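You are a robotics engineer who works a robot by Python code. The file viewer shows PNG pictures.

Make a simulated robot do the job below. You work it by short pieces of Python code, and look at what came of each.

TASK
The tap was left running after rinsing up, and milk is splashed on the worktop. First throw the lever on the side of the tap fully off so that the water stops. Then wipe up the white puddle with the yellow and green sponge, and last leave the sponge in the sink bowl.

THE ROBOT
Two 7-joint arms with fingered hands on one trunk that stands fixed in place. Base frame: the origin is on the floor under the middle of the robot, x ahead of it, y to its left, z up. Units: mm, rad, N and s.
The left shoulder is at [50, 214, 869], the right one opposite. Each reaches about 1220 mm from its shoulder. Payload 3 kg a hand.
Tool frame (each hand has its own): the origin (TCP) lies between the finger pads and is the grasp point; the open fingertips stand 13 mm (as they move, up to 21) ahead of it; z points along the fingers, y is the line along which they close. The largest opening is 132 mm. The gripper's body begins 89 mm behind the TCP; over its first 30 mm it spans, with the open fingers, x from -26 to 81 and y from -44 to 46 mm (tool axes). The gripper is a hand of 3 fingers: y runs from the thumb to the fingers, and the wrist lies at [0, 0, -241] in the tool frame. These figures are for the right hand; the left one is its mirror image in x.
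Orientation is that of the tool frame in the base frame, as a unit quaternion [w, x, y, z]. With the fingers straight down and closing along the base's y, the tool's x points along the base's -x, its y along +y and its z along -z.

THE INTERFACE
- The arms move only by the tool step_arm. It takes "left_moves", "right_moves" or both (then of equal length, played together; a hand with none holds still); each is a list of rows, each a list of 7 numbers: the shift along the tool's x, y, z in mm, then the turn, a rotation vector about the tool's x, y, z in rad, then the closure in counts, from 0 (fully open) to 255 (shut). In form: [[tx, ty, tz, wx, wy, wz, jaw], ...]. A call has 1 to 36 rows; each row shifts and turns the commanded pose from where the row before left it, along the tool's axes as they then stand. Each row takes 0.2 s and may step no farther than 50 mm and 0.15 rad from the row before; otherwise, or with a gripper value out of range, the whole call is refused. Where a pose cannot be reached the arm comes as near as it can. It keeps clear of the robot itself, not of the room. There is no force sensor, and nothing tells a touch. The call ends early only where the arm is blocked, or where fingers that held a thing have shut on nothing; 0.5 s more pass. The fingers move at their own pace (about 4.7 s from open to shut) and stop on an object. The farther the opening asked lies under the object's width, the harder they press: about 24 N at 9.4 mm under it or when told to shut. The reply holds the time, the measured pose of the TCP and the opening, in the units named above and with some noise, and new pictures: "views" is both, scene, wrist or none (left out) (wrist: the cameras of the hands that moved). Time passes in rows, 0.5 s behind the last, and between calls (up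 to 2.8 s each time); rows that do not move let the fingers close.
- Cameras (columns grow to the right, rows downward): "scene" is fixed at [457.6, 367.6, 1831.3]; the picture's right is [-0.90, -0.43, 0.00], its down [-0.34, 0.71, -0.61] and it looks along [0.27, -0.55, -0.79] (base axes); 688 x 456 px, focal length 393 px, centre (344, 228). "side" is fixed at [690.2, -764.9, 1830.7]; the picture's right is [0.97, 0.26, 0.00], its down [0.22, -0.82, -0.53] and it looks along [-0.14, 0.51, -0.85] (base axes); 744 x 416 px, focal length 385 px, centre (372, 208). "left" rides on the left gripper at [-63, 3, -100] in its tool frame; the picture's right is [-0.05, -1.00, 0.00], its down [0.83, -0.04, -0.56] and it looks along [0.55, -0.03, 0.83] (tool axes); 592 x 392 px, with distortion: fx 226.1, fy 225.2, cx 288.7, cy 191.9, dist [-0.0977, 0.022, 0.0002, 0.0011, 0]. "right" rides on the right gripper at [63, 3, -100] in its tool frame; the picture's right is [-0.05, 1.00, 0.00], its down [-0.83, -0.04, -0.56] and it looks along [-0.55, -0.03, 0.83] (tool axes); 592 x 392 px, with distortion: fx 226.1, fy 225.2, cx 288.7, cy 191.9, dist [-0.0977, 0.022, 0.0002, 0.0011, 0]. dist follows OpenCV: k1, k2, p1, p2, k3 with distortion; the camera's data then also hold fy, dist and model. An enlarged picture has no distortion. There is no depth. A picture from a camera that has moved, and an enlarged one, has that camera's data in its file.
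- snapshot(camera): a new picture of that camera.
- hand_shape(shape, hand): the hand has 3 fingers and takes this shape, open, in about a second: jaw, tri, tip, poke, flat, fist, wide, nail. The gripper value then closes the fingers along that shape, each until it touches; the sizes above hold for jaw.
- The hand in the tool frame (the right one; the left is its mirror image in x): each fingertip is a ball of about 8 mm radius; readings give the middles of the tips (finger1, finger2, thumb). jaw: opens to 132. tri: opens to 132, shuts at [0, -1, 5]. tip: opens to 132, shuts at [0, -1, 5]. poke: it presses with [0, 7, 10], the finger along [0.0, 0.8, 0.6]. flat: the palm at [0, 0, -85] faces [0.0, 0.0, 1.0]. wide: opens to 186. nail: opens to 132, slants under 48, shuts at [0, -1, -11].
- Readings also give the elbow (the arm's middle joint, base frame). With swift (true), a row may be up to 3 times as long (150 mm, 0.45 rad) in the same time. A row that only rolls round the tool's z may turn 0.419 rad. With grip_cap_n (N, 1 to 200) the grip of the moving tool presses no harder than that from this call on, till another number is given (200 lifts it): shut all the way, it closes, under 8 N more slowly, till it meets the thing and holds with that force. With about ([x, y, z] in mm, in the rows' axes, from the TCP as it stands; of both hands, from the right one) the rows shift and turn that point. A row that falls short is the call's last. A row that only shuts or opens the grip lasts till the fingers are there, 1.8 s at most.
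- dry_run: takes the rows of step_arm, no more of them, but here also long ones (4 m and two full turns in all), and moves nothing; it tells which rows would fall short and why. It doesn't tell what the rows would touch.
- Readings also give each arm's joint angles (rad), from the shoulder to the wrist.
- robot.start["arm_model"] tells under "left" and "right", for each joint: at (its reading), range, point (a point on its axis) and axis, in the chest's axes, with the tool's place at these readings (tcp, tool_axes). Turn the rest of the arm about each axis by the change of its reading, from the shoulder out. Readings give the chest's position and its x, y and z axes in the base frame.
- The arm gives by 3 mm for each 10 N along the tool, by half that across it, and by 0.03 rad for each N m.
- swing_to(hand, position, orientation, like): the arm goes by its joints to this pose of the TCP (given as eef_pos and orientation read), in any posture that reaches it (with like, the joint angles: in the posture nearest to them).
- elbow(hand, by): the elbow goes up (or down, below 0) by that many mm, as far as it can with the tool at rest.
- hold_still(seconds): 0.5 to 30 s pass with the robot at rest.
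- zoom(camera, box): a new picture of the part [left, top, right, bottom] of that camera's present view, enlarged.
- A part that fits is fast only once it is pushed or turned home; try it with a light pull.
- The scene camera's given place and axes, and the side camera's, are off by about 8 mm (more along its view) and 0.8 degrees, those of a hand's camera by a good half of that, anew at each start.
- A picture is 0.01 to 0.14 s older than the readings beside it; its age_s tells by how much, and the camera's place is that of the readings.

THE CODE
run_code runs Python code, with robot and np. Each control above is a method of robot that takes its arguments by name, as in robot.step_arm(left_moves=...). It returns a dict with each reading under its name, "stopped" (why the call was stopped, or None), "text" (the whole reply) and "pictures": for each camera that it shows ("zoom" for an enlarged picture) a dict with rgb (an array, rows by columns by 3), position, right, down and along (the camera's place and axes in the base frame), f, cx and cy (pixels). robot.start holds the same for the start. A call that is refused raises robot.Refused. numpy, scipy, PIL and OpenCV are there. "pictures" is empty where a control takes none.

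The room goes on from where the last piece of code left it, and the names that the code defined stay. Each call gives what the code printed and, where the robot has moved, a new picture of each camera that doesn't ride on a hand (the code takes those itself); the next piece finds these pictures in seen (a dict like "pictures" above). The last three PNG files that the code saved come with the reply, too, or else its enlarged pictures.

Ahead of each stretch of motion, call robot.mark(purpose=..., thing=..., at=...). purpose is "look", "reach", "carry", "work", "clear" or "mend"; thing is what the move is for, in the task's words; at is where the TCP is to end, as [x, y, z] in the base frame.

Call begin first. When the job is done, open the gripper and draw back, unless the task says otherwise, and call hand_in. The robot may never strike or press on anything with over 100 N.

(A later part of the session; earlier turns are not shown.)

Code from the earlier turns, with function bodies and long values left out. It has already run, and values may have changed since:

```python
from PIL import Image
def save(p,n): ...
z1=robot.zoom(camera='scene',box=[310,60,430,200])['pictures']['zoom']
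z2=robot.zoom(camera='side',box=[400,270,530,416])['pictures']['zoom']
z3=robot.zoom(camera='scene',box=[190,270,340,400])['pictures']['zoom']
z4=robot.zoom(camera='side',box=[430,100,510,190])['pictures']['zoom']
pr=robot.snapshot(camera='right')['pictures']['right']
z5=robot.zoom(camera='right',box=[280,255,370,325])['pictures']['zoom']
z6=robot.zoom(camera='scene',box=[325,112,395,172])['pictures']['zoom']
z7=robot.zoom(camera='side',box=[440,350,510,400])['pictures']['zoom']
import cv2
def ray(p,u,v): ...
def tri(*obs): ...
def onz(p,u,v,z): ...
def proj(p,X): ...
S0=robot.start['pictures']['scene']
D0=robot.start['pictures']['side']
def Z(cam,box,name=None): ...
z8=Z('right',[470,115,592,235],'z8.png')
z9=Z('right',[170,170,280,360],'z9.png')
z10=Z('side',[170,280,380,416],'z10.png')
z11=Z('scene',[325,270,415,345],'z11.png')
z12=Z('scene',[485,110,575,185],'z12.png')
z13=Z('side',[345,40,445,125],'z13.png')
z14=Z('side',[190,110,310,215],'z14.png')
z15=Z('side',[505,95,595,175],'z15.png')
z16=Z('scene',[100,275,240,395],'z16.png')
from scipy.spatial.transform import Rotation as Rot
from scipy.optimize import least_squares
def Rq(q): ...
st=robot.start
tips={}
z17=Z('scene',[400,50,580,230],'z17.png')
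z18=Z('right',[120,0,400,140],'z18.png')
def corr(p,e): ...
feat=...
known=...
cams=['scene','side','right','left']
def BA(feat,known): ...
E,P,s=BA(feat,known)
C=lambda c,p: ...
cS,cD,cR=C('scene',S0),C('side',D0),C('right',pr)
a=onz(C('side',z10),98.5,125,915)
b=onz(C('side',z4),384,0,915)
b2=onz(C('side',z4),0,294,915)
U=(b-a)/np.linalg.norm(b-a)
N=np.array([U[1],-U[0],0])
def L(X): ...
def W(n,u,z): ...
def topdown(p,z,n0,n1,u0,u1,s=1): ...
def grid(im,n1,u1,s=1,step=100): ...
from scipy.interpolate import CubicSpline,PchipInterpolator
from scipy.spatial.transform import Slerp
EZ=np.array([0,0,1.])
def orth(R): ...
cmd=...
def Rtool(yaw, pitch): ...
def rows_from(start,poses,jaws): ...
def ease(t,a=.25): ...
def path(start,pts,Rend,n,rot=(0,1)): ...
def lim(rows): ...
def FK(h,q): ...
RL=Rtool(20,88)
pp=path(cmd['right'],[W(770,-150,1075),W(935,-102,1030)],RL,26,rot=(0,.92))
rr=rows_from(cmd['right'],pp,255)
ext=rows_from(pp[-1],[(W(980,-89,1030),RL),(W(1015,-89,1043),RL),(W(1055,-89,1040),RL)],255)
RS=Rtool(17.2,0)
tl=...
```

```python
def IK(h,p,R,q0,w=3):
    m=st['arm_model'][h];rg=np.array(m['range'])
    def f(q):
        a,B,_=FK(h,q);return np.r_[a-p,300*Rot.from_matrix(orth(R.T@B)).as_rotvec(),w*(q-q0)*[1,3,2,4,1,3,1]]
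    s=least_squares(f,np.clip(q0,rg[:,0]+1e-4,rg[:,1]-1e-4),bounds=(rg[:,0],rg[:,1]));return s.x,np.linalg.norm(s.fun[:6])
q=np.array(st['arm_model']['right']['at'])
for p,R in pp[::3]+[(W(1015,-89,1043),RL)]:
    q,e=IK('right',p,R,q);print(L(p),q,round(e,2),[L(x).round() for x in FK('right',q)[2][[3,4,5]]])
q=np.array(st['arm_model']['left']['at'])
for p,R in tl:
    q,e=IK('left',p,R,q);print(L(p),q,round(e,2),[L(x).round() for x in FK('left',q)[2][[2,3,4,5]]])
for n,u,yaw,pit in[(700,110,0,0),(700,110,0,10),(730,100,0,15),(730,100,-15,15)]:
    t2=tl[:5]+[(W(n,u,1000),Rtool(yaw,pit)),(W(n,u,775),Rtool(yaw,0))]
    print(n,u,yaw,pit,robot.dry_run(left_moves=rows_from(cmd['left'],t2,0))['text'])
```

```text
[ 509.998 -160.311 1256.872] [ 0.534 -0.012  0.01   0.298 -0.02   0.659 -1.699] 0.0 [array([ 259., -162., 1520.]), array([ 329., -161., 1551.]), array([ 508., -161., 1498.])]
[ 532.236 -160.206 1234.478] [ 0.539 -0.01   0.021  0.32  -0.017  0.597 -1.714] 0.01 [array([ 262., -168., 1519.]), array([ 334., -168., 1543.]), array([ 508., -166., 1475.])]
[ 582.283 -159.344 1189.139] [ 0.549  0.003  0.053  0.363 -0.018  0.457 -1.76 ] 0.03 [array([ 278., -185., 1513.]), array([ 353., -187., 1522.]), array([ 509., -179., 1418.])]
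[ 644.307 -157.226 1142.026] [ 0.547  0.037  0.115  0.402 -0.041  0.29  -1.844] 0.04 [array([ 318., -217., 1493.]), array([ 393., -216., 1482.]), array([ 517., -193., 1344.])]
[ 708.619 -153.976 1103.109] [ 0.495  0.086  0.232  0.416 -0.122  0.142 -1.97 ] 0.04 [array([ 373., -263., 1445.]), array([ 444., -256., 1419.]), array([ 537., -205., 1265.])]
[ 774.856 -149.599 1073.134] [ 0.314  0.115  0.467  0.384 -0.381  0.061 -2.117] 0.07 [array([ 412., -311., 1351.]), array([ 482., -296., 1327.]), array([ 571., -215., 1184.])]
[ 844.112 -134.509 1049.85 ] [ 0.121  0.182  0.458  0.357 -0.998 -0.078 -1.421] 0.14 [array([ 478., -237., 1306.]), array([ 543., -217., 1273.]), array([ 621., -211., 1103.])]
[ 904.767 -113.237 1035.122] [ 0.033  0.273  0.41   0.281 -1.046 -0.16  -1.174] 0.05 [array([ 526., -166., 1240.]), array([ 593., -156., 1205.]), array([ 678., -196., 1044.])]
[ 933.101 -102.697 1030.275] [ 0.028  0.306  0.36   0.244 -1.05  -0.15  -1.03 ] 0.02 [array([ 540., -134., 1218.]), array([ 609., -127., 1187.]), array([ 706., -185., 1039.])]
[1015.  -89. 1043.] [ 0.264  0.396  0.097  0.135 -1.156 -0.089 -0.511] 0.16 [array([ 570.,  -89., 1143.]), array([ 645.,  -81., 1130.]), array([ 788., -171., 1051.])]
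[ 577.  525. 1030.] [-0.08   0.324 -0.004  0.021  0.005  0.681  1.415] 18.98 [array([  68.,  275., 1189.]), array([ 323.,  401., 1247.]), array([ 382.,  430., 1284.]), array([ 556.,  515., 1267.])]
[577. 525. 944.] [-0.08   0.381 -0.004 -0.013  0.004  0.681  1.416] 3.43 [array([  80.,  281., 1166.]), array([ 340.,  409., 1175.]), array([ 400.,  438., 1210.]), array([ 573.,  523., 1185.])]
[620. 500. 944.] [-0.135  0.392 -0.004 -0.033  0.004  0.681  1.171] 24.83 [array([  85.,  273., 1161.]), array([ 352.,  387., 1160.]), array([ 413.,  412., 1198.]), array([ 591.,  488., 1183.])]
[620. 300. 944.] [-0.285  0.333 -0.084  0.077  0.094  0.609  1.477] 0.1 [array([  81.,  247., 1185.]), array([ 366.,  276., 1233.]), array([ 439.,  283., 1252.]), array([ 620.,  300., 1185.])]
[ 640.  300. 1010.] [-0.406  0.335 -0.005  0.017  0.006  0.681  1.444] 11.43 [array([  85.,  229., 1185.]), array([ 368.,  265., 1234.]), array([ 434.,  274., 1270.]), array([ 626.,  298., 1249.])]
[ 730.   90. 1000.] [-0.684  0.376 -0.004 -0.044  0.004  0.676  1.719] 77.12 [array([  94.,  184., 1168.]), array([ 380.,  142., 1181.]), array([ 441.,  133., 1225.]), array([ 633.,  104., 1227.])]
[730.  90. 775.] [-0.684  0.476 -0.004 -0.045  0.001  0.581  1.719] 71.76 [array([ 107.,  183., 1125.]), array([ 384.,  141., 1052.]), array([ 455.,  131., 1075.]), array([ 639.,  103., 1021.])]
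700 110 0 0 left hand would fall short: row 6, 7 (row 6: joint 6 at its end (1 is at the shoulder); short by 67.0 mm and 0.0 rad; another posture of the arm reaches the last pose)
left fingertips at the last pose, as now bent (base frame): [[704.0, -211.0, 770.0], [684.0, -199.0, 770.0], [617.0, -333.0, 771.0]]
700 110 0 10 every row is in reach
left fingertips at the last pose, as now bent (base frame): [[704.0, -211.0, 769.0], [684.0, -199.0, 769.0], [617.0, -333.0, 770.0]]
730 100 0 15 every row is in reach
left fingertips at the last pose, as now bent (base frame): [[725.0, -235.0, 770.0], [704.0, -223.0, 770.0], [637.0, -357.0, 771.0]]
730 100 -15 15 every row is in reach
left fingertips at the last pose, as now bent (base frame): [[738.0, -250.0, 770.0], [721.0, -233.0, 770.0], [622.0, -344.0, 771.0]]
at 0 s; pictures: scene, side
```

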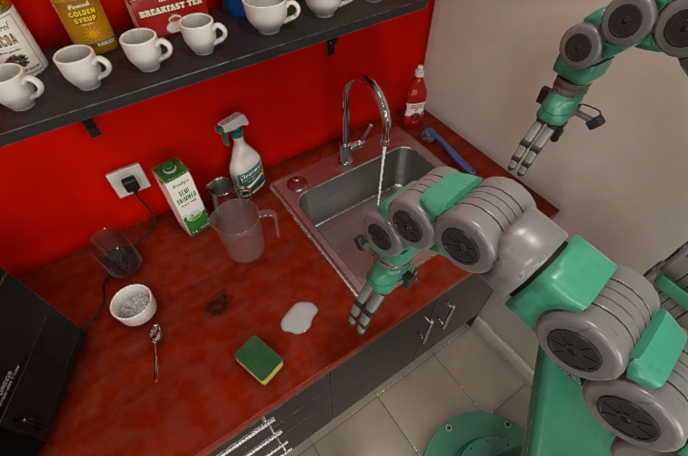

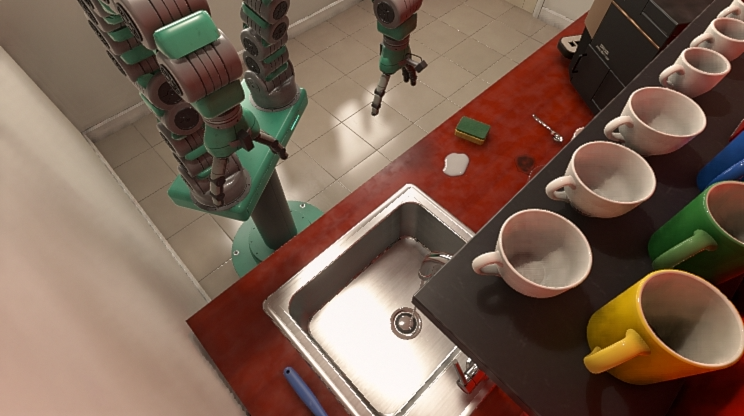

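```python
def path5(keys,n,ts=None,a=.25):
    K=np.array(keys,float)
    if ts is None:
        d=np.r_[0,np.cumsum(np.linalg.norm(np.diff(K,axis=0)*[1,1,1,3,3],axis=1))];ts=d/d[-1]
    sp=PchipInterpolator(ts,K)
    return [(W(*k[:3]),Rtool(*k[3:])) for k in sp(np.clip(ease(np.arange(1,n+1)/n,a),0,1))]
def key(h):
    p,R=cmd[h];l=R[:,1];yaw=np.arctan2(-l@N,l@U);f=np.cos(yaw)*N+np.sin(yaw)*U
    return [*L(p),np.degrees(yaw),np.degrees(np.arctan2(R[:,2]@f,-R[2,2]))]
print(np.array(key('right')),np.array(key('left')))
pp=path5([key('right'),[690,-160,1135,0,46],[830,-152,1062,2,76],[945,-89,1030,18,88]],26)
rr=rows_from(cmd['right'],pp,255);print(lim(rr))
q=np.array(st['arm_model']['right']['at'])
for i,(p,R) in enumerate(pp):
    q,e=IK('right',p,R,q)
    if i%3==1:print(L(p),q,round(e,2),[L(x).round() for x in FK('right',q)[2][[3,5]]])
print(robot.dry_run(right_moves=rr)['text'])
```

```text
[ 508.532 -160.312 1258.4      7.532    0.   ] [ 452.724  282.143 1145.1      7.574   -0.   ]
(np.float64(26.833331814162424), np.float64(0.09702847668484404))
[ 514.646 -160.311 1253.6  ] [ 0.536 -0.012  0.01   0.302 -0.018  0.647 -1.691] 0.0 [array([ 259., -162., 1520.]), array([ 508., -161., 1495.])]
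[ 547.256 -160.297 1228.879] [ 0.547 -0.012  0.012  0.331 -0.008  0.557 -1.658] 0.01 [array([ 259., -164., 1520.]), array([ 503., -164., 1466.])]
[ 606.241 -160.219 1187.529] [ 0.556  0.002  0.008  0.38   0.004  0.388 -1.615] 0.01 [array([ 277., -163., 1515.]), array([ 501., -163., 1405.])]
[ 671.185 -160.06  1146.241] [ 0.556  0.044  0.001  0.42   0.014  0.2   -1.593] 0.02 [array([ 327., -160., 1496.]), array([ 511., -160., 1327.])]
[ 738.974 -158.825 1106.255] [ 0.545  0.116  0.011  0.438  0.002  0.011 -1.597] 0.02 [array([ 406., -163., 1450.]), array([ 535., -160., 1235.])]
[ 809.603 -154.02  1070.068] [ 0.52   0.201  0.029  0.413 -0.049 -0.128 -1.58 ] 0.01 [array([ 485., -164., 1373.]), array([ 579., -160., 1141.])]
[ 879.614 -134.508 1045.582] [ 0.483  0.268  0.031  0.346 -0.189 -0.162 -1.458] 0.01 [array([ 531., -150., 1302.]), array([ 642., -161., 1078.])]
[ 928.617 -101.455 1033.105] [ 0.466  0.313  0.002  0.283 -0.404 -0.16  -1.221] 0.01 [array([ 554., -127., 1248.]), array([ 696., -163., 1046.])]
[ 945.  -89. 1030.] [ 0.469  0.329 -0.015  0.258 -0.491 -0.156 -1.117] 0.0 [array([ 559., -119., 1228.]), array([ 716., -164., 1038.])]
every row is in reach
right fingertips at the last pose, as now bent (base frame): [[783.0, -494.0, 1017.0], [784.0, -495.0, 1041.0], [749.0, -639.0, 1029.0]]
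at 0 s; pictures: scene, side
```

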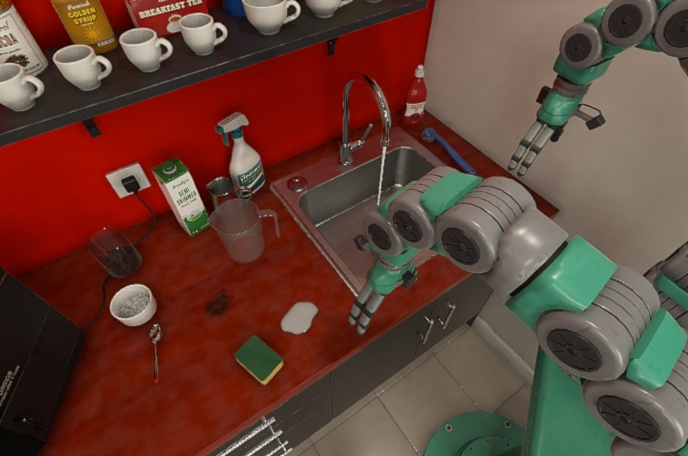

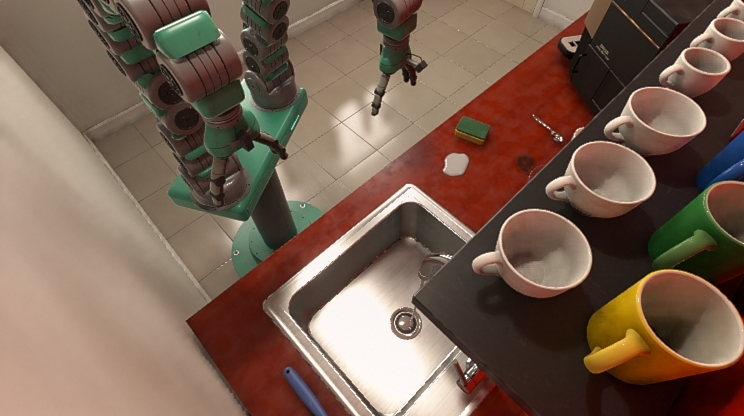

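```python
def go(left=None,right=None,lj=0,rj=0,**kw):
    global last
    a={}
    if left is not None:a['left_moves']=rows_from(cmd['left'],left,lj)
    if right is not None:a['right_moves']=rows_from(cmd['right'],right,rj)
    r=robot.step_arm(**a,**kw);last=r
    print('t',r['t'],'stopped',r['stopped'])
    for h,p in(('left',left),('right',right)):
        if p is None: continue
        cmd[h]=p[-1]
        print(h,'cmd',L(p[-1][0]),'meas',L(r[h+'_eef_pos']),'rot err',Rot.from_matrix(p[-1][1].T@Rq(r[h+'_orientation'])).as_rotvec(),'gap',r[h+'_finger_gap'],r[h+'_fingertips'],'q',r[h+'_joint angles'],'elbow',L(r[h+'_elbow']))
    if r['stopped']:print(r['text'])
    return r
robot.mark(purpose='reach',thing='lever on the side of the tap',at=pp[-1][0].tolist())
r=go(right=pp,rj=255,views='wrist')
w1=r['pictures']['right'];save(w1,'w1.png')
a1=Z('scene',[325,95,445,195],'a1.png');a2=Z('side',[415,335,515,410],'a2.png')
```

```text
t 5.7 stopped None
right cmd [ 945.  -89. 1030.] meas [ 945.239  -86.708 1028.   ] rot err [0.005 0.008 0.001] gap 0.0 [[11.6, 1.8, 5.0], [-12.4, 2.1, 4.9], [-0.3, -5.8, 2.9]] q [0.593, 0.215, 0.042, 0.524, -0.45, -0.379, -1.463] elbow [ 539.745 -190.63  1254.8  ]
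at 6 s; pictures: scene, side, w1.png, a1.png, a2.png
```

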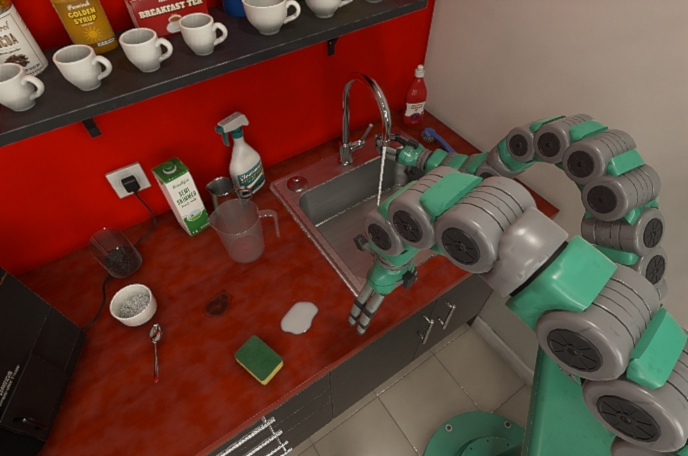

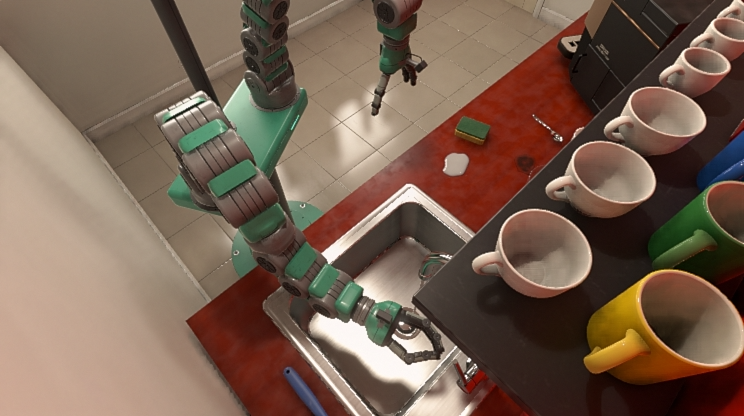

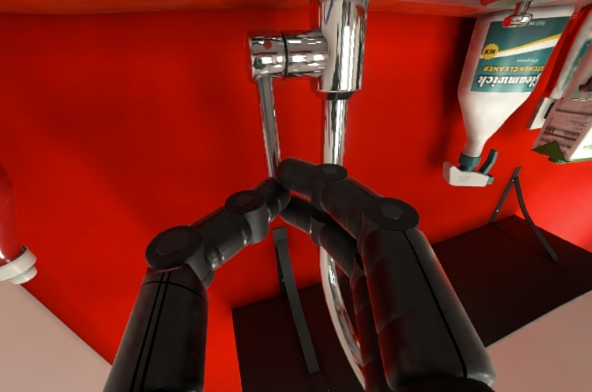

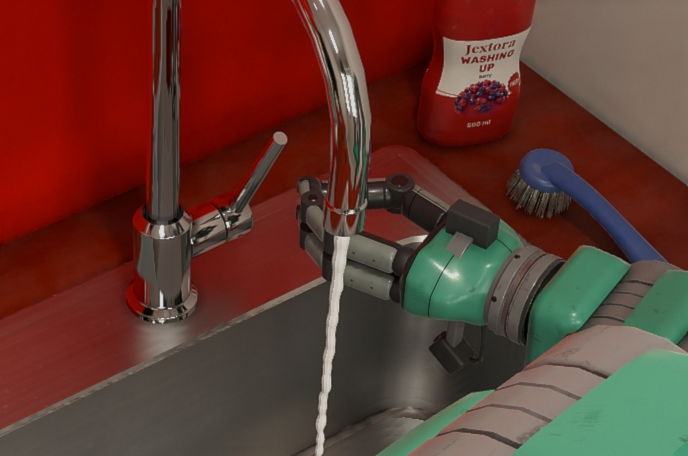

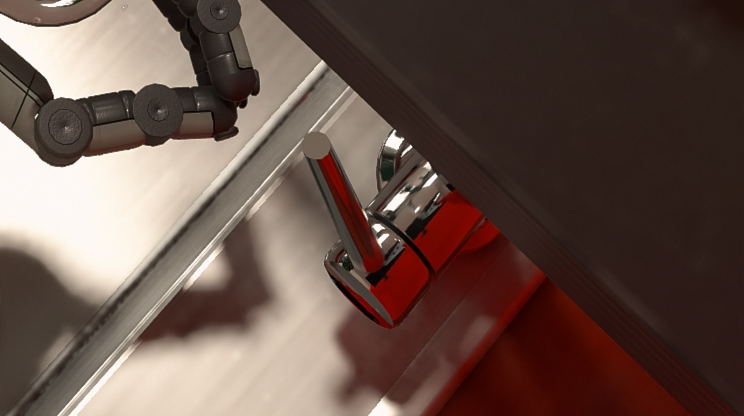

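```python
def tipsW(r,h):
    R=Rq(r[h+'_orientation']);return [np.array(r[h+'_eef_pos'])+R@t for t in np.array(r[h+'_fingertips'])]
def ov(p,pts,name):
    im=np.ascontiguousarray(np.asarray(p['rgb']).astype('uint8')).copy()
    for X in pts:
        u,v=proj(p,X);cv2.drawMarker(im,(int(round(u)),int(round(v))),(0,255,0),0,9,1)
    Image.fromarray(im).save(name)
a3=Z('right',[190,10,400,230])
pts=[P['levtip'],P['levroot'],(P['levtip']+P['levroot'])/2,W(1027,-78.7,969),W(1027,-19,969),P['bodytop']]+tipsW(r,'right')
ov(C('right',a3),pts,'a3.png');ov(C('side',a2),pts,'a2.png');ov(C('scene',a1),pts,'a1.png')
```

```text
at 6 s; pictures: a3.png, a2.png, a1.png
```

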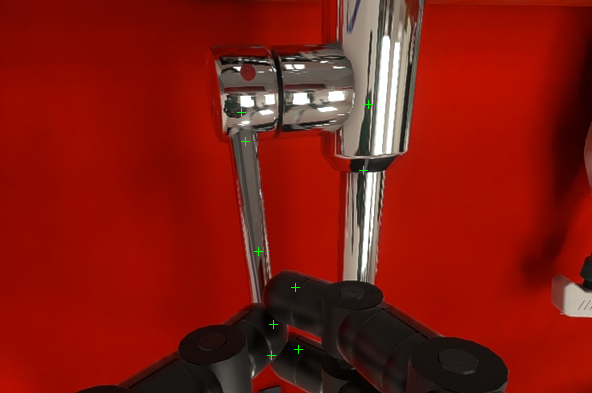

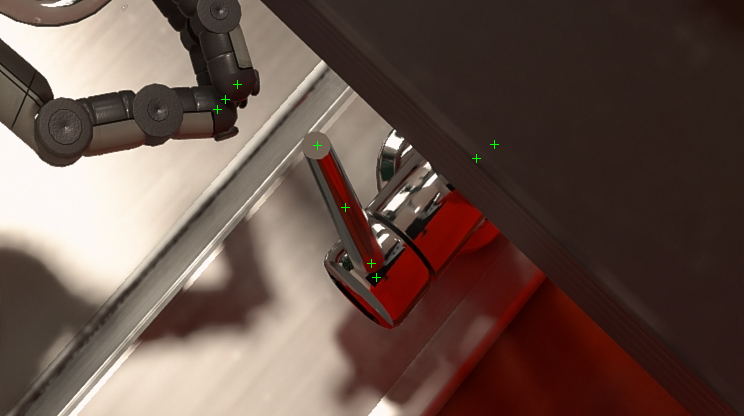

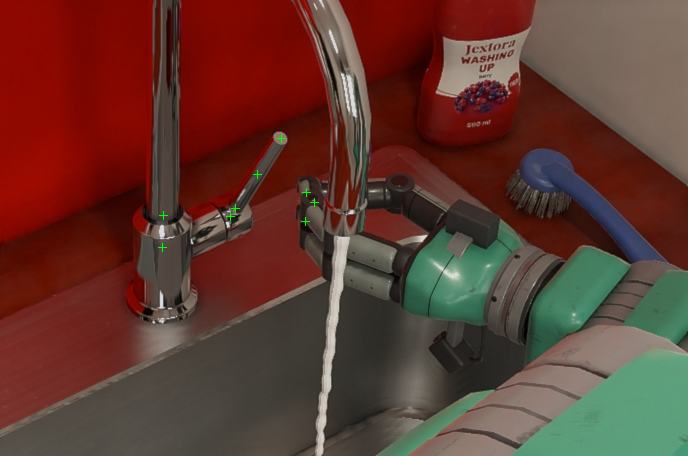

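```python
pp=path5([key('right'),[974,-87.5,1031,18,88],[992,-87.5,1037,18,88],[1009,-87.5,1039,18,88]],10)
robot.mark(purpose='work',thing='lever on the side of the tap',at=pp[-1][0].tolist())
r=go(right=pp,rj=255)
a3=Z('right',[150,0,450,260],'a3.png');a1=Z('scene',[325,95,445,195],'a1.png');a2=Z('side',[415,335,515,410],'a2.png')
```

```text
t 8.2 stopped None
right cmd [1009.   -87.5 1039. ] meas [1008.314  -86.046 1037.2  ] rot err [-0.003  0.003 -0.002] gap 0.0 [[12.3, 1.0, 5.3], [-11.6, 2.7, 5.4], [-0.3, -5.8, 2.9]] q [0.552, 0.253, 0.068, 0.45, -0.504, -0.325, -1.398] elbow [ 576.725 -196.297 1240.1  ]
at 8 s; pictures: scene, side, a3.png, a1.png, a2.png
```

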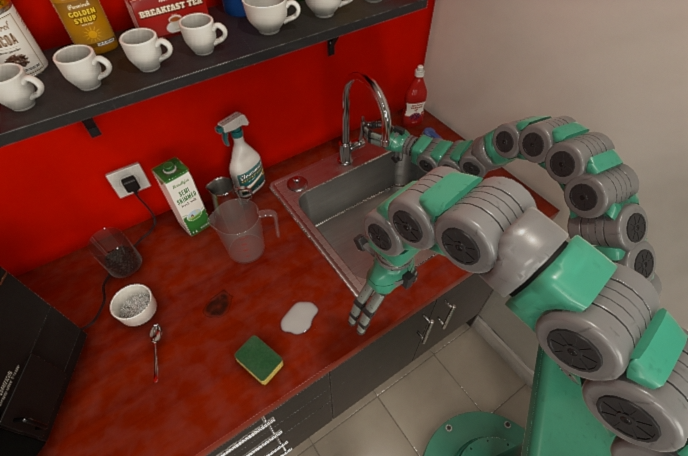

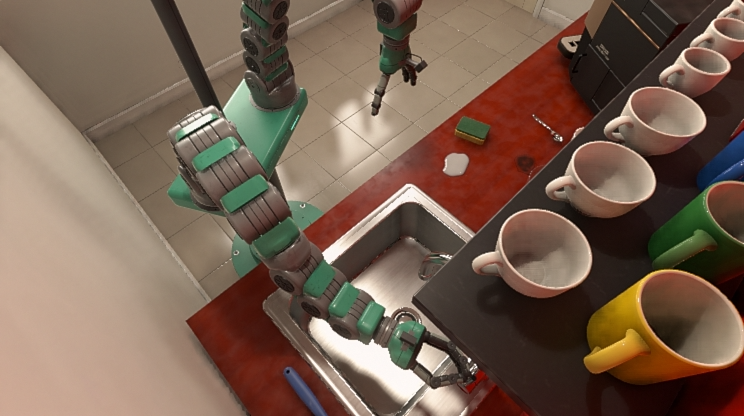

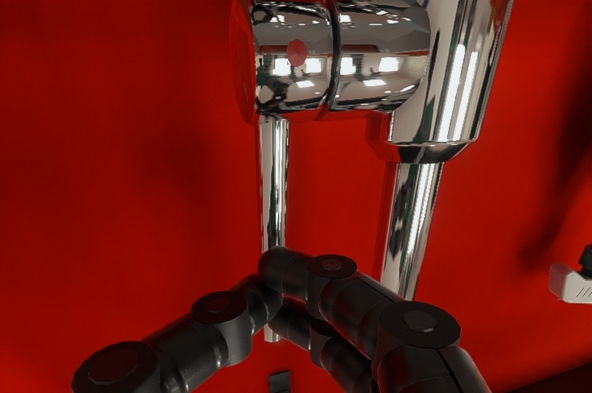

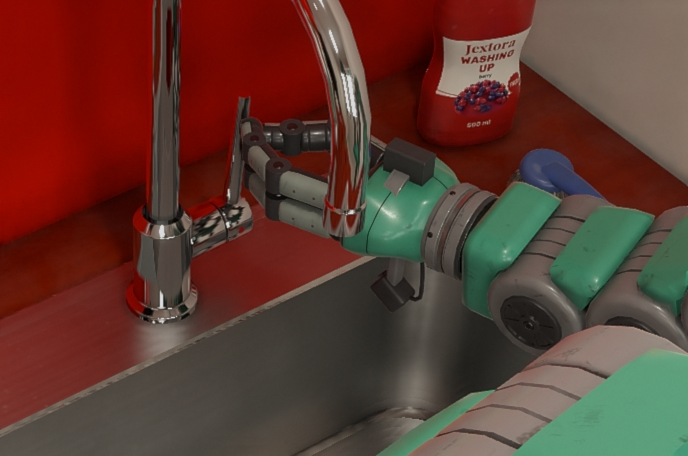

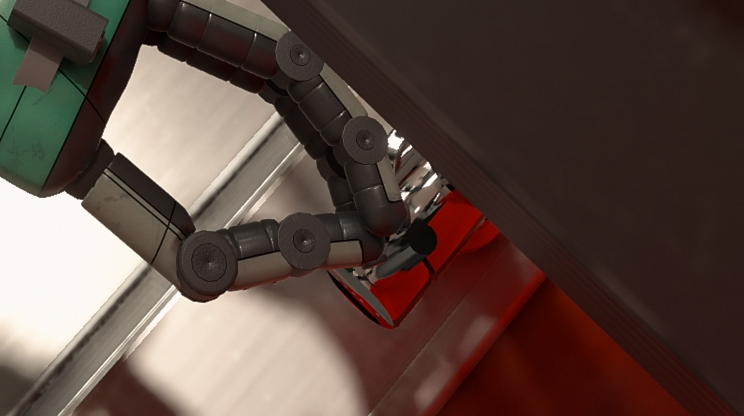

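```python
X,e=tri((C('scene',a1),244,98),(C('side',a2),422,238),(C('right',a3),272,339));print(L(X),e)
print([L(t) for t in tipsW(r,'right')])
b1=Z('side',[445,355,505,395],'b1.png');b2=Z('scene',[335,105,395,160],'b2.png')
```

```text
[1024.471  -85.092 1071.419] [0.946 0.513 1.233]
[array([1012.592,  -83.607, 1024.705]), array([1013.013,  -81.641, 1048.581]), array([1012.889,  -90.647, 1037.398])]
at 8 s; pictures: b1.png, b2.png
```

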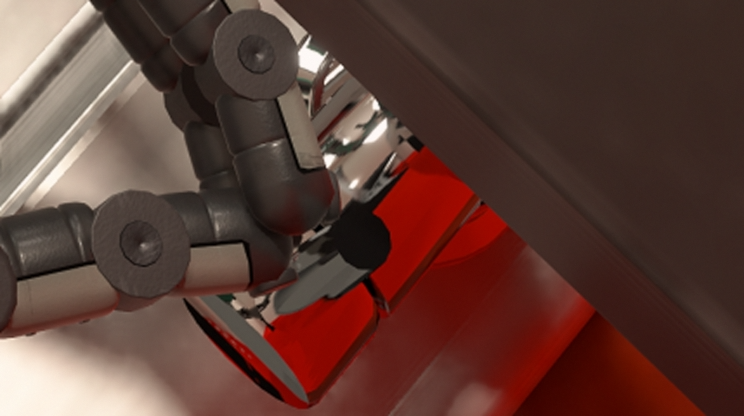

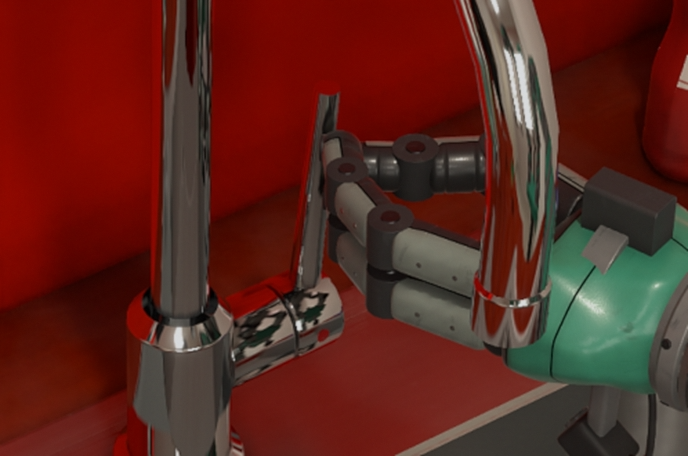

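```python
pp=path5([key('right'),[1015.5,-88,1039,18,88]],3)
robot.mark(purpose='work',thing='lever on the side of the tap',at=pp[-1][0].tolist())
r=go(right=pp,rj=255)
print([L(t) for t in tipsW(r,'right')])
a3=Z('right',[150,0,450,260],'a3.png');b1=Z('side',[445,355,505,395],'b1.png');b2=Z('scene',[335,105,395,160],'b2.png')
```

```text
t 8.9 stopped None
right cmd [1015.5  -88.  1039. ] meas [1009.978  -86.091 1036.6  ] rot err [-0.002  0.003 -0.003] gap 0.0 [[12.0, 2.1, 3.5], [-11.6, 2.7, 5.4], [-0.3, -5.8, 2.9]] q [0.553, 0.255, 0.068, 0.449, -0.51, -0.323, -1.391] elbow [ 575.036 -194.28  1234.5  ]
[array([1012.226,  -83.184, 1024.469]), array([1014.676,  -81.678, 1047.978]), array([1014.547,  -90.698, 1036.806])]
at 9 s; pictures: scene, side, a3.png, b1.png, b2.png
```

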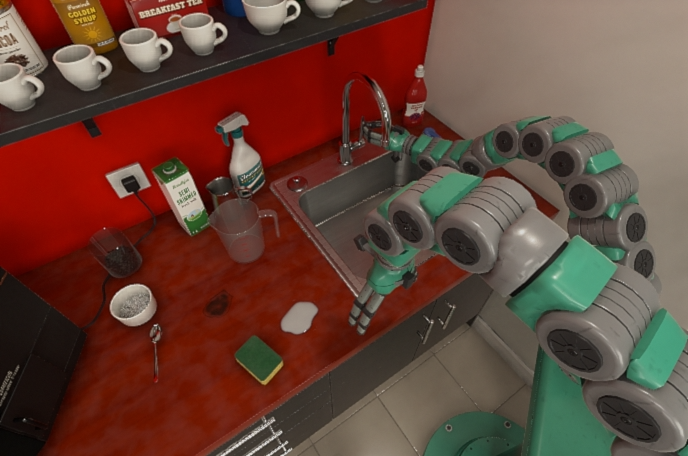

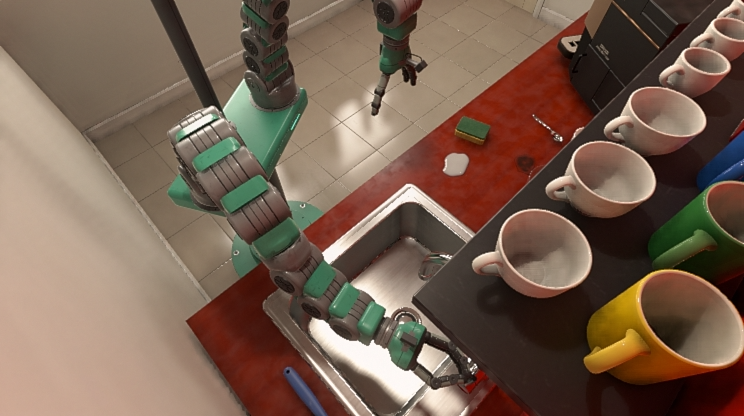

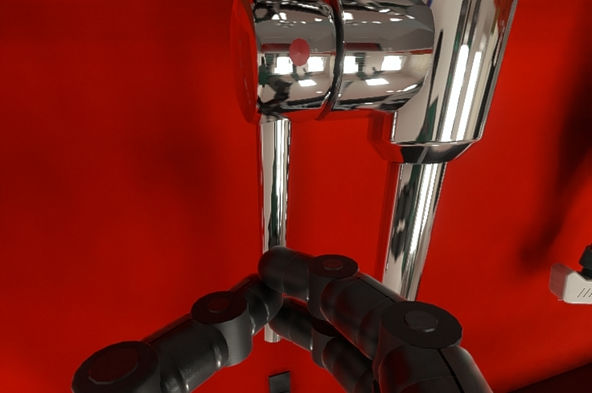

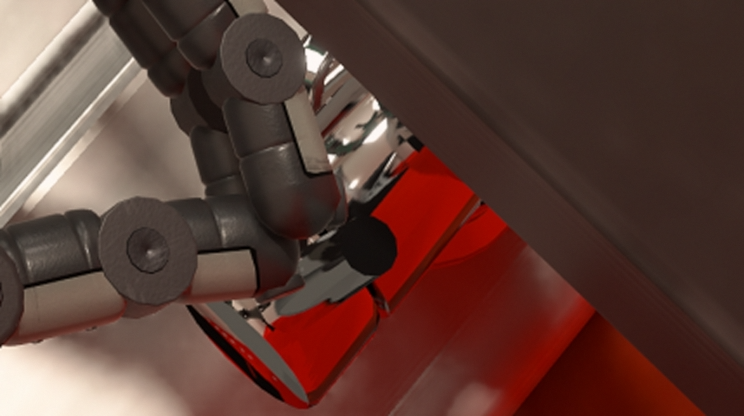

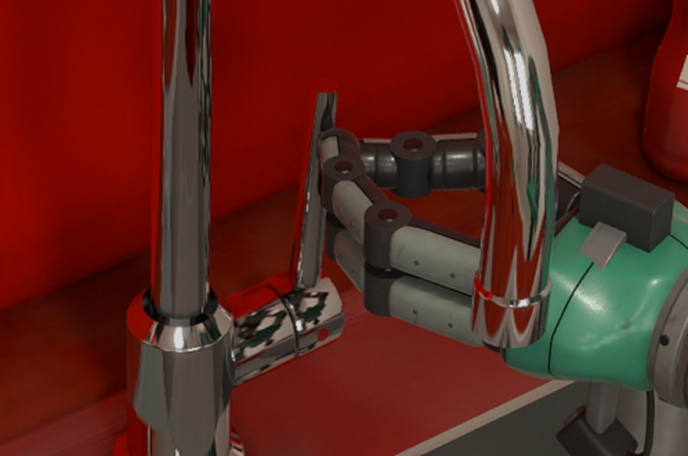

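```python
def mask_pts(p,m,z):
    cs,_=cv2.findContours(m.astype('uint8'),cv2.RETR_EXTERNAL,cv2.CHAIN_APPROX_NONE);c=max(cs,key=cv2.contourArea)[:,0]
    return np.array([L(onz(p,u,v,z))[:2] for u,v in c])
for c,z in(('scene',z3),('side',z4)):
    im=np.asarray(z['rgb']).astype(int);R_,G_,B_=im[...,0],im[...,1],im[...,2]
    pts=mask_pts(C(c,z),(G_>R_+5)&(G_>B_+10),942);print(c,cv2.minAreaRect(pts.astype('float32')))
    m=(B_>110)&(abs(R_-B_)<45);m2=np.zeros_like(m);u,v=proj(C(c,z),P['puddle']).astype(int);m2[v-80:v+80,u-80:u+80]=1
    pts=mask_pts(C(c,z),m&m2,915);print(' puddle',pts.min(0),pts.max(0))
Image.fromarray(np.hstack([grid(topdown(C('scene',z3),945,490,690,440,620,.4),690,620,.4,50),grid(topdown(C('side',z4),945,490,690,440,620,.4),690,620,.4,50)])).save('t1.png')
pr_=path5([key('right'),[950,-98,1042,16,88],[830,-152,1070,2,74],[690,-165,1135,0,46],[520,-170,1235,0,5]],22)
pl_=path5([key('left'),[560,500,1060,16,0],[577,525,1000,17,0]],22)
print(lim(rows_from(cmd['right'],pr_,0)),lim(rows_from(cmd['left'],pl_,0)))
print(robot.dry_run(left_moves=rows_from(cmd['left'],pl_,60),right_moves=rows_from(cmd['right'],pr_,0))['text'])
```

```text
scene ((577.8616943359375, 525.3331298828125), (95.11515045166016, 64.11381530761719), 17.1943359375)
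 puddle [582.494 345.883] [658.528 444.245]
side ((574.9771118164062, 527.1038208007812), (93.12894439697266, 66.7338638305664), 17.16188621520996)
 puddle [582.258 345.426] [657.482 445.11 ]
(np.float64(35.62156912016503), np.float64(0.11466546827342707)) (np.float64(22.676825126089966), np.float64(0.013666459613250616))
every row is in reach
left fingertips at the last pose, as now bent (base frame): [[795.0, 219.0, 994.0], [772.0, 225.0, 994.0], [747.0, 77.0, 995.0]]
right fingertips at the last pose, as now bent (base frame): [[348.0, -407.0, 1230.0], [369.0, -419.0, 1231.0], [354.0, -420.0, 1232.0]]
at 9 s; pictures: scene, side, t1.png
```

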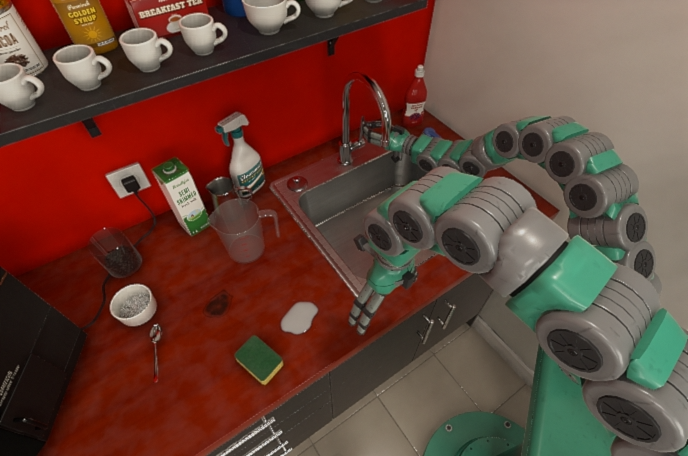

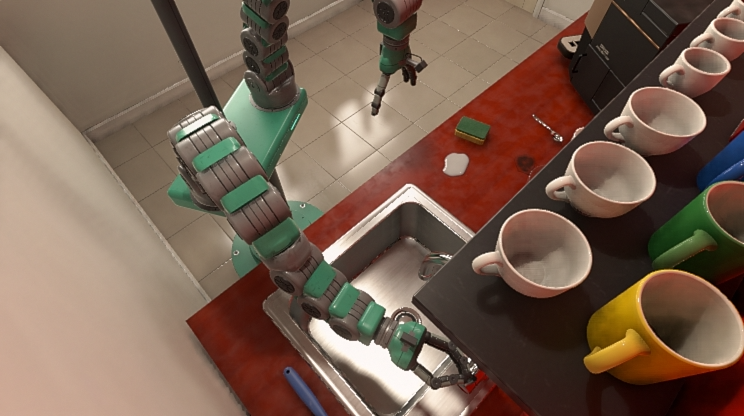

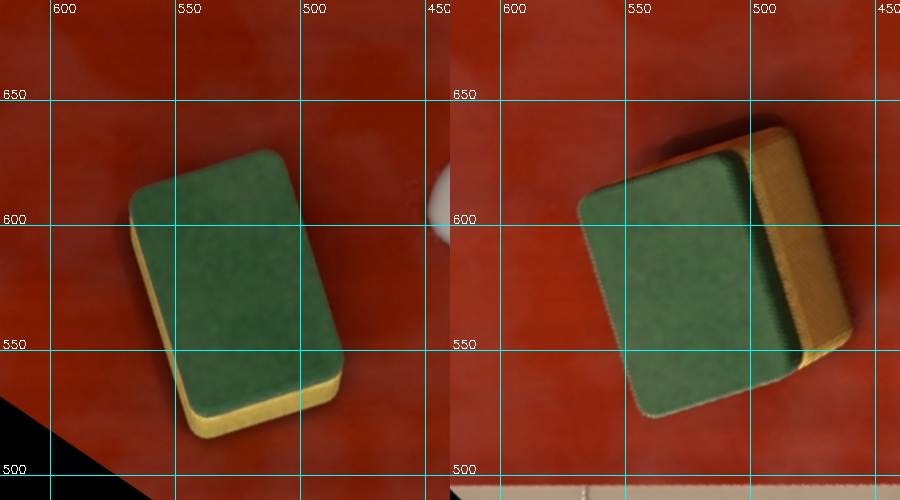

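```python
robot.mark(purpose='clear',thing='lever on the side of the tap',at=pr_[-1][0].tolist())
r=go(right=pr_,rj=[255]*5+[0]*17)
pl_=path5([key('left'),[566,508,1050,16,0],[577,525,992,17.2,0]],14)
robot.mark(purpose='reach',thing='yellow and green sponge',at=W(577,525,944).tolist())
r=go(left=pl_,lj=75,views='wrist')
w2=r['pictures']['left'];save(w2,'w2.png')
b1=Z('side',[445,355,505,395],'b1.png');b3=Z('side',[420,60,540,190],'b3.png')
```

```text
t 13.6 stopped None
right cmd [ 520. -170. 1235.] meas [ 519.271 -169.942 1234.4  ] rot err [ 0.001 -0.005  0.001] gap 131.6 [[11.6, 73.7, 4.8], [-12.1, 74.1, 4.8], [0.3, -75.3, 4.2]] q [0.564, -0.035, 0.01, 0.344, -0.019, 0.593, -1.59] elbow [ 243.854 -164.138 1512.2  ]
t 16.8 stopped None
left cmd [577. 525. 992.] meas [576.394 524.293 990.7  ] rot err [ 0.002 -0.002  0.   ] gap 92.8 [[-12.4, 53.3, 4.9], [11.8, 54.5, 5.5], [0.1, -56.3, 4.5]] q [-0.192, 0.325, 0.066, 0.101, -0.073, 0.585, 1.395] elbow [ 352.388  409.839 1298.1  ]
at 17 s; pictures: scene, side, w2.png, b1.png, b3.png
```

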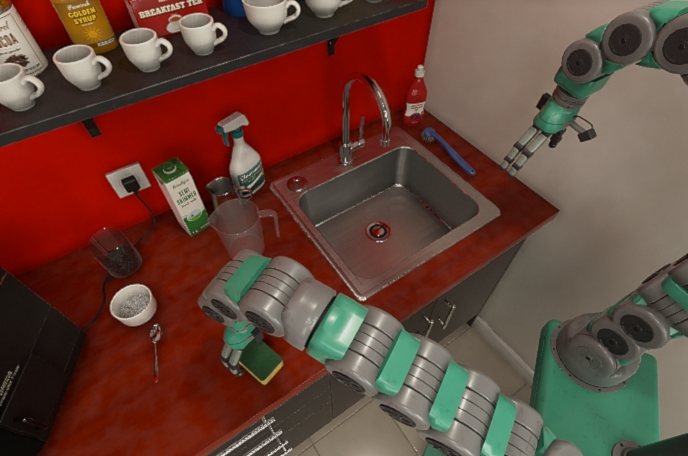

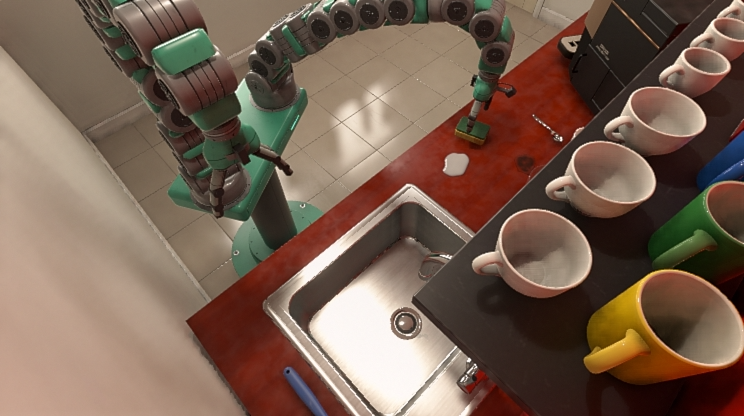

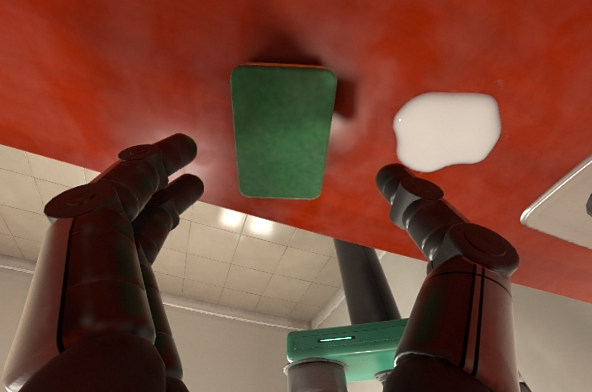

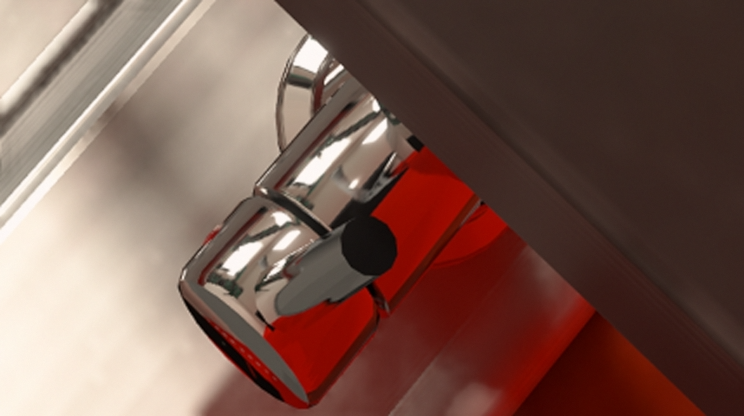

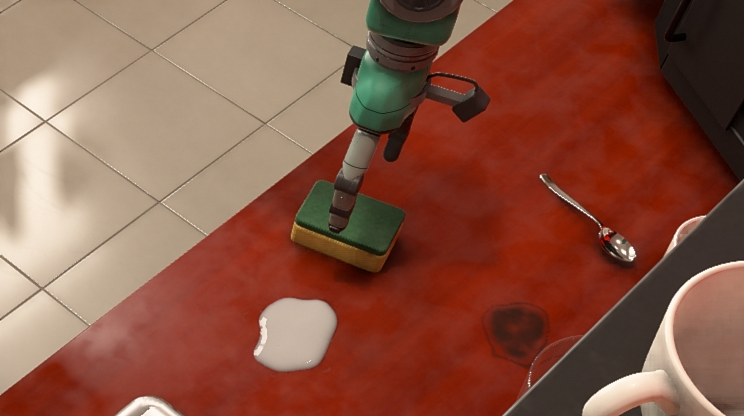

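```python
im=np.asarray(w2['rgb']).astype(int);R_,G_,B_=im[...,0],im[...,1],im[...,2]
m=(G_>R_)&(G_>B_+3);m[215:]=0
for z in(940,945,950):
    print(z,cv2.minAreaRect(mask_pts(w2,m,z).astype('float32')))
m=(B_>110)&(abs(R_-B_)<45);m[:,:380]=0;m[180:]=0;m[:,510:]=0
for z in(910,915,920):
    pts=mask_pts(w2,m,z);print(z,pts.min(0),pts.max(0))
print([proj(w2,t) for t in tipsW(r,'left')])
```

```text
940 ((577.3903198242188, 531.8759155273438), (95.54741668701172, 65.38555908203125), 17.341665267944336)
945 ((579.2533569335938, 532.3876953125), (92.39405822753906, 63.22761535644531), 17.341541290283203)
950 ((581.1163940429688, 532.8993530273438), (89.24072265625, 61.069664001464844), 17.341711044311523)
910 [584.636 347.625] [662.275 449.51 ]
915 [585.992 353.128] [661.491 452.206]
920 [587.347 358.631] [660.708 454.902]
[array([189.937, 153.958]), array([196.001, 192.039]), array([392.644, 183.984])]
at 17 s; pictures: none, as the robot has not moved
```

```python
pl_=path5([key('left'),[578,528,937.5,17.2,0]],5)
robot.mark(purpose='reach',thing='yellow and green sponge',at=pl_[-1][0].tolist())
r=go(left=pl_+[pl_[-1]],lj=[75,80,85,90,95,255],views='wrist')
w3=r['pictures']['left'];save(w3,'w3.png')
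b3=Z('side',[430,85,520,185],'b3.png');b4=Z('scene',[200,310,320,400],'b4.png')
```

```text
t 23.6 stopped None
left cmd [578.  528.  937.5] meas [576.815 526.301 937.1  ] rot err [ 0.004 -0.     0.003] gap 23.5 [[-11.8, -3.6, 2.7], [12.8, -4.0, 2.9], [-0.5, -38.9, 3.5]] q [-0.192, 0.326, 0.072, 0.143, -0.077, 0.529, 1.396] elbow [ 356.084  416.285 1277.9  ]
at 24 s; pictures: scene, side, w3.png, b3.png, b4.png
```

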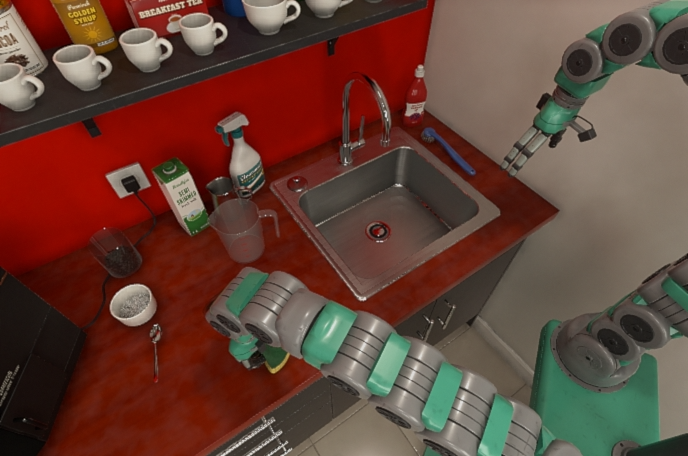

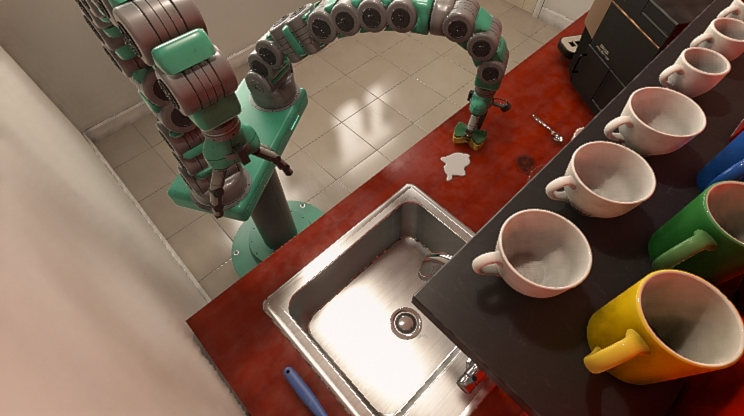

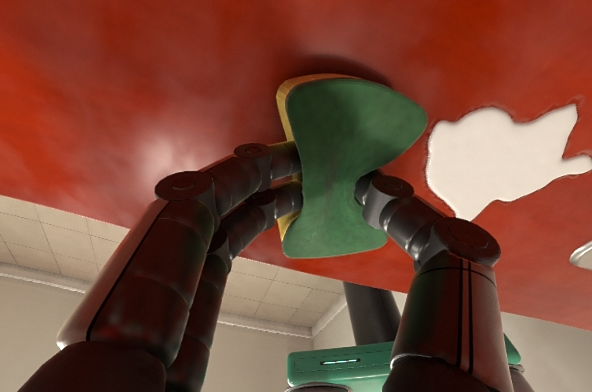

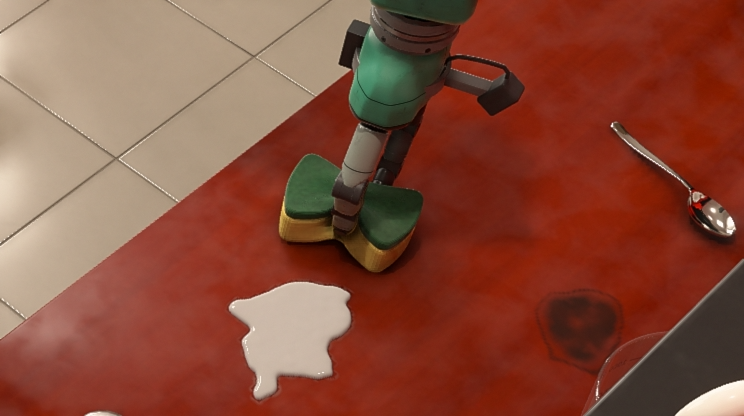

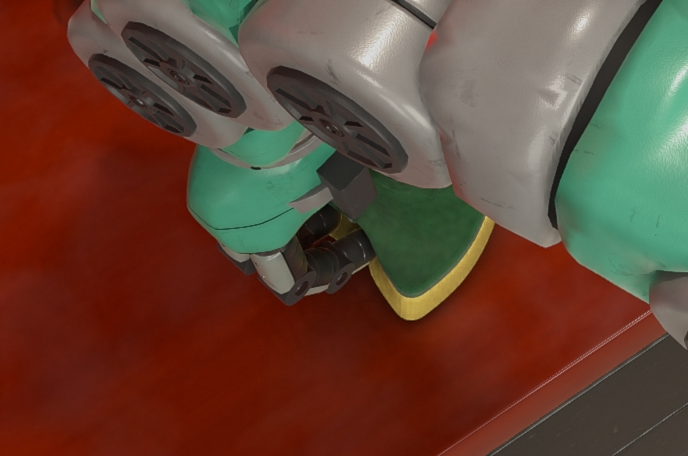

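```python
robot.mark(purpose='mend',thing='yellow and green sponge',at=cmd['left'][0].tolist())
r=go(left=[cmd['left']],lj=168,views='wrist')
w3=r['pictures']['left'];save(w3,'w3.png')
b3=Z('side',[420,105,510,195],'b3.png');b4=Z('right',[450,100,592,230],'b4.png')
```

```text
t 24.9 stopped None
left cmd [578.  528.  937.5] meas [578.114 527.438 935.5  ] rot err [ 0.002 -0.002  0.   ] gap 45.1 [[-11.6, 32.3, 3.9], [12.2, 31.4, 5.1], [0.0, -28.3, 3.8]] q [-0.19, 0.326, 0.072, 0.143, -0.077, 0.527, 1.396] elbow [ 357.162  416.821 1277.2  ]
at 25 s; pictures: scene, side, w3.png, b3.png, b4.png
```

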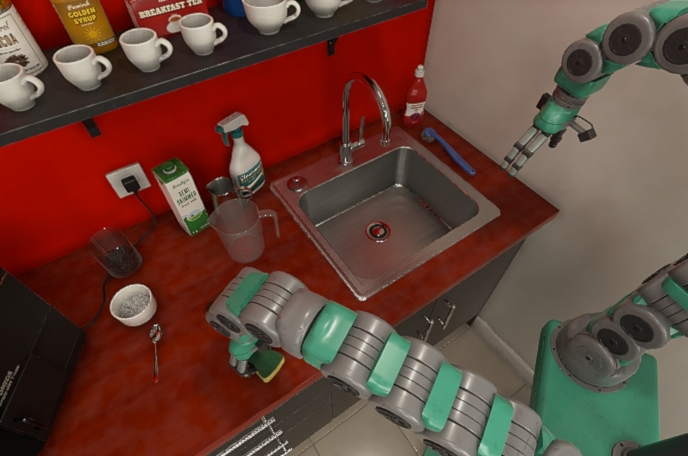

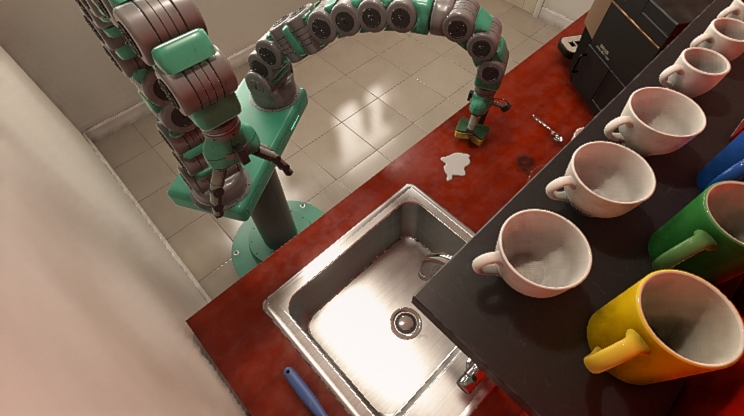

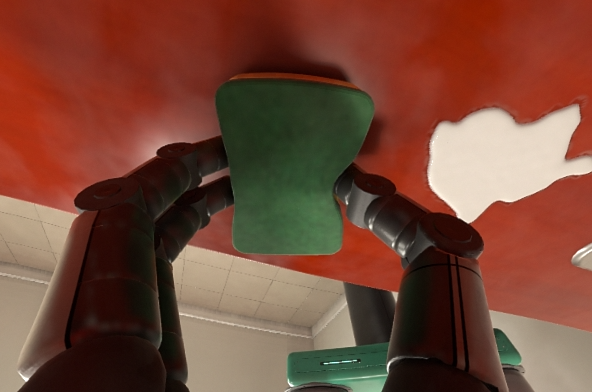

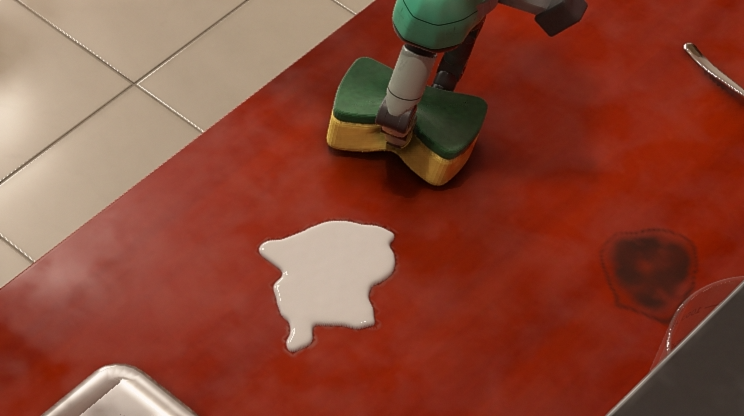

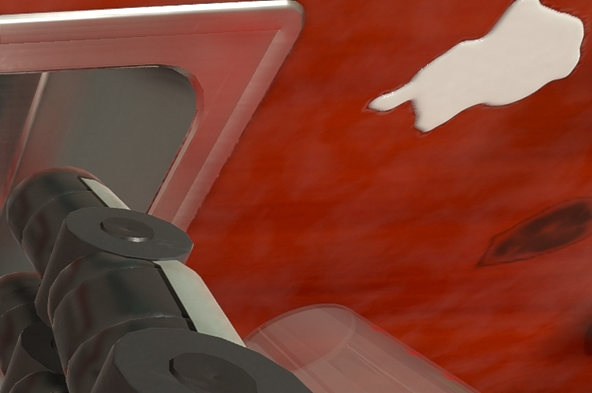

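```python
def pmap(name='m.png'):
    z=Z('side',[405,110,515,205]);im=topdown(C('side',z),915,490,740,230,600,.5)
    Image.fromarray(grid(im,740,600,.5,50)).save(name);return z,im
zz,im0=pmap()
Image.fromarray(grid(topdown(w3,915,490,740,230,600,.5),740,600,.5,50)).save('m2.png')
```

```text
at 26 s; pictures: m.png, m2.png
```

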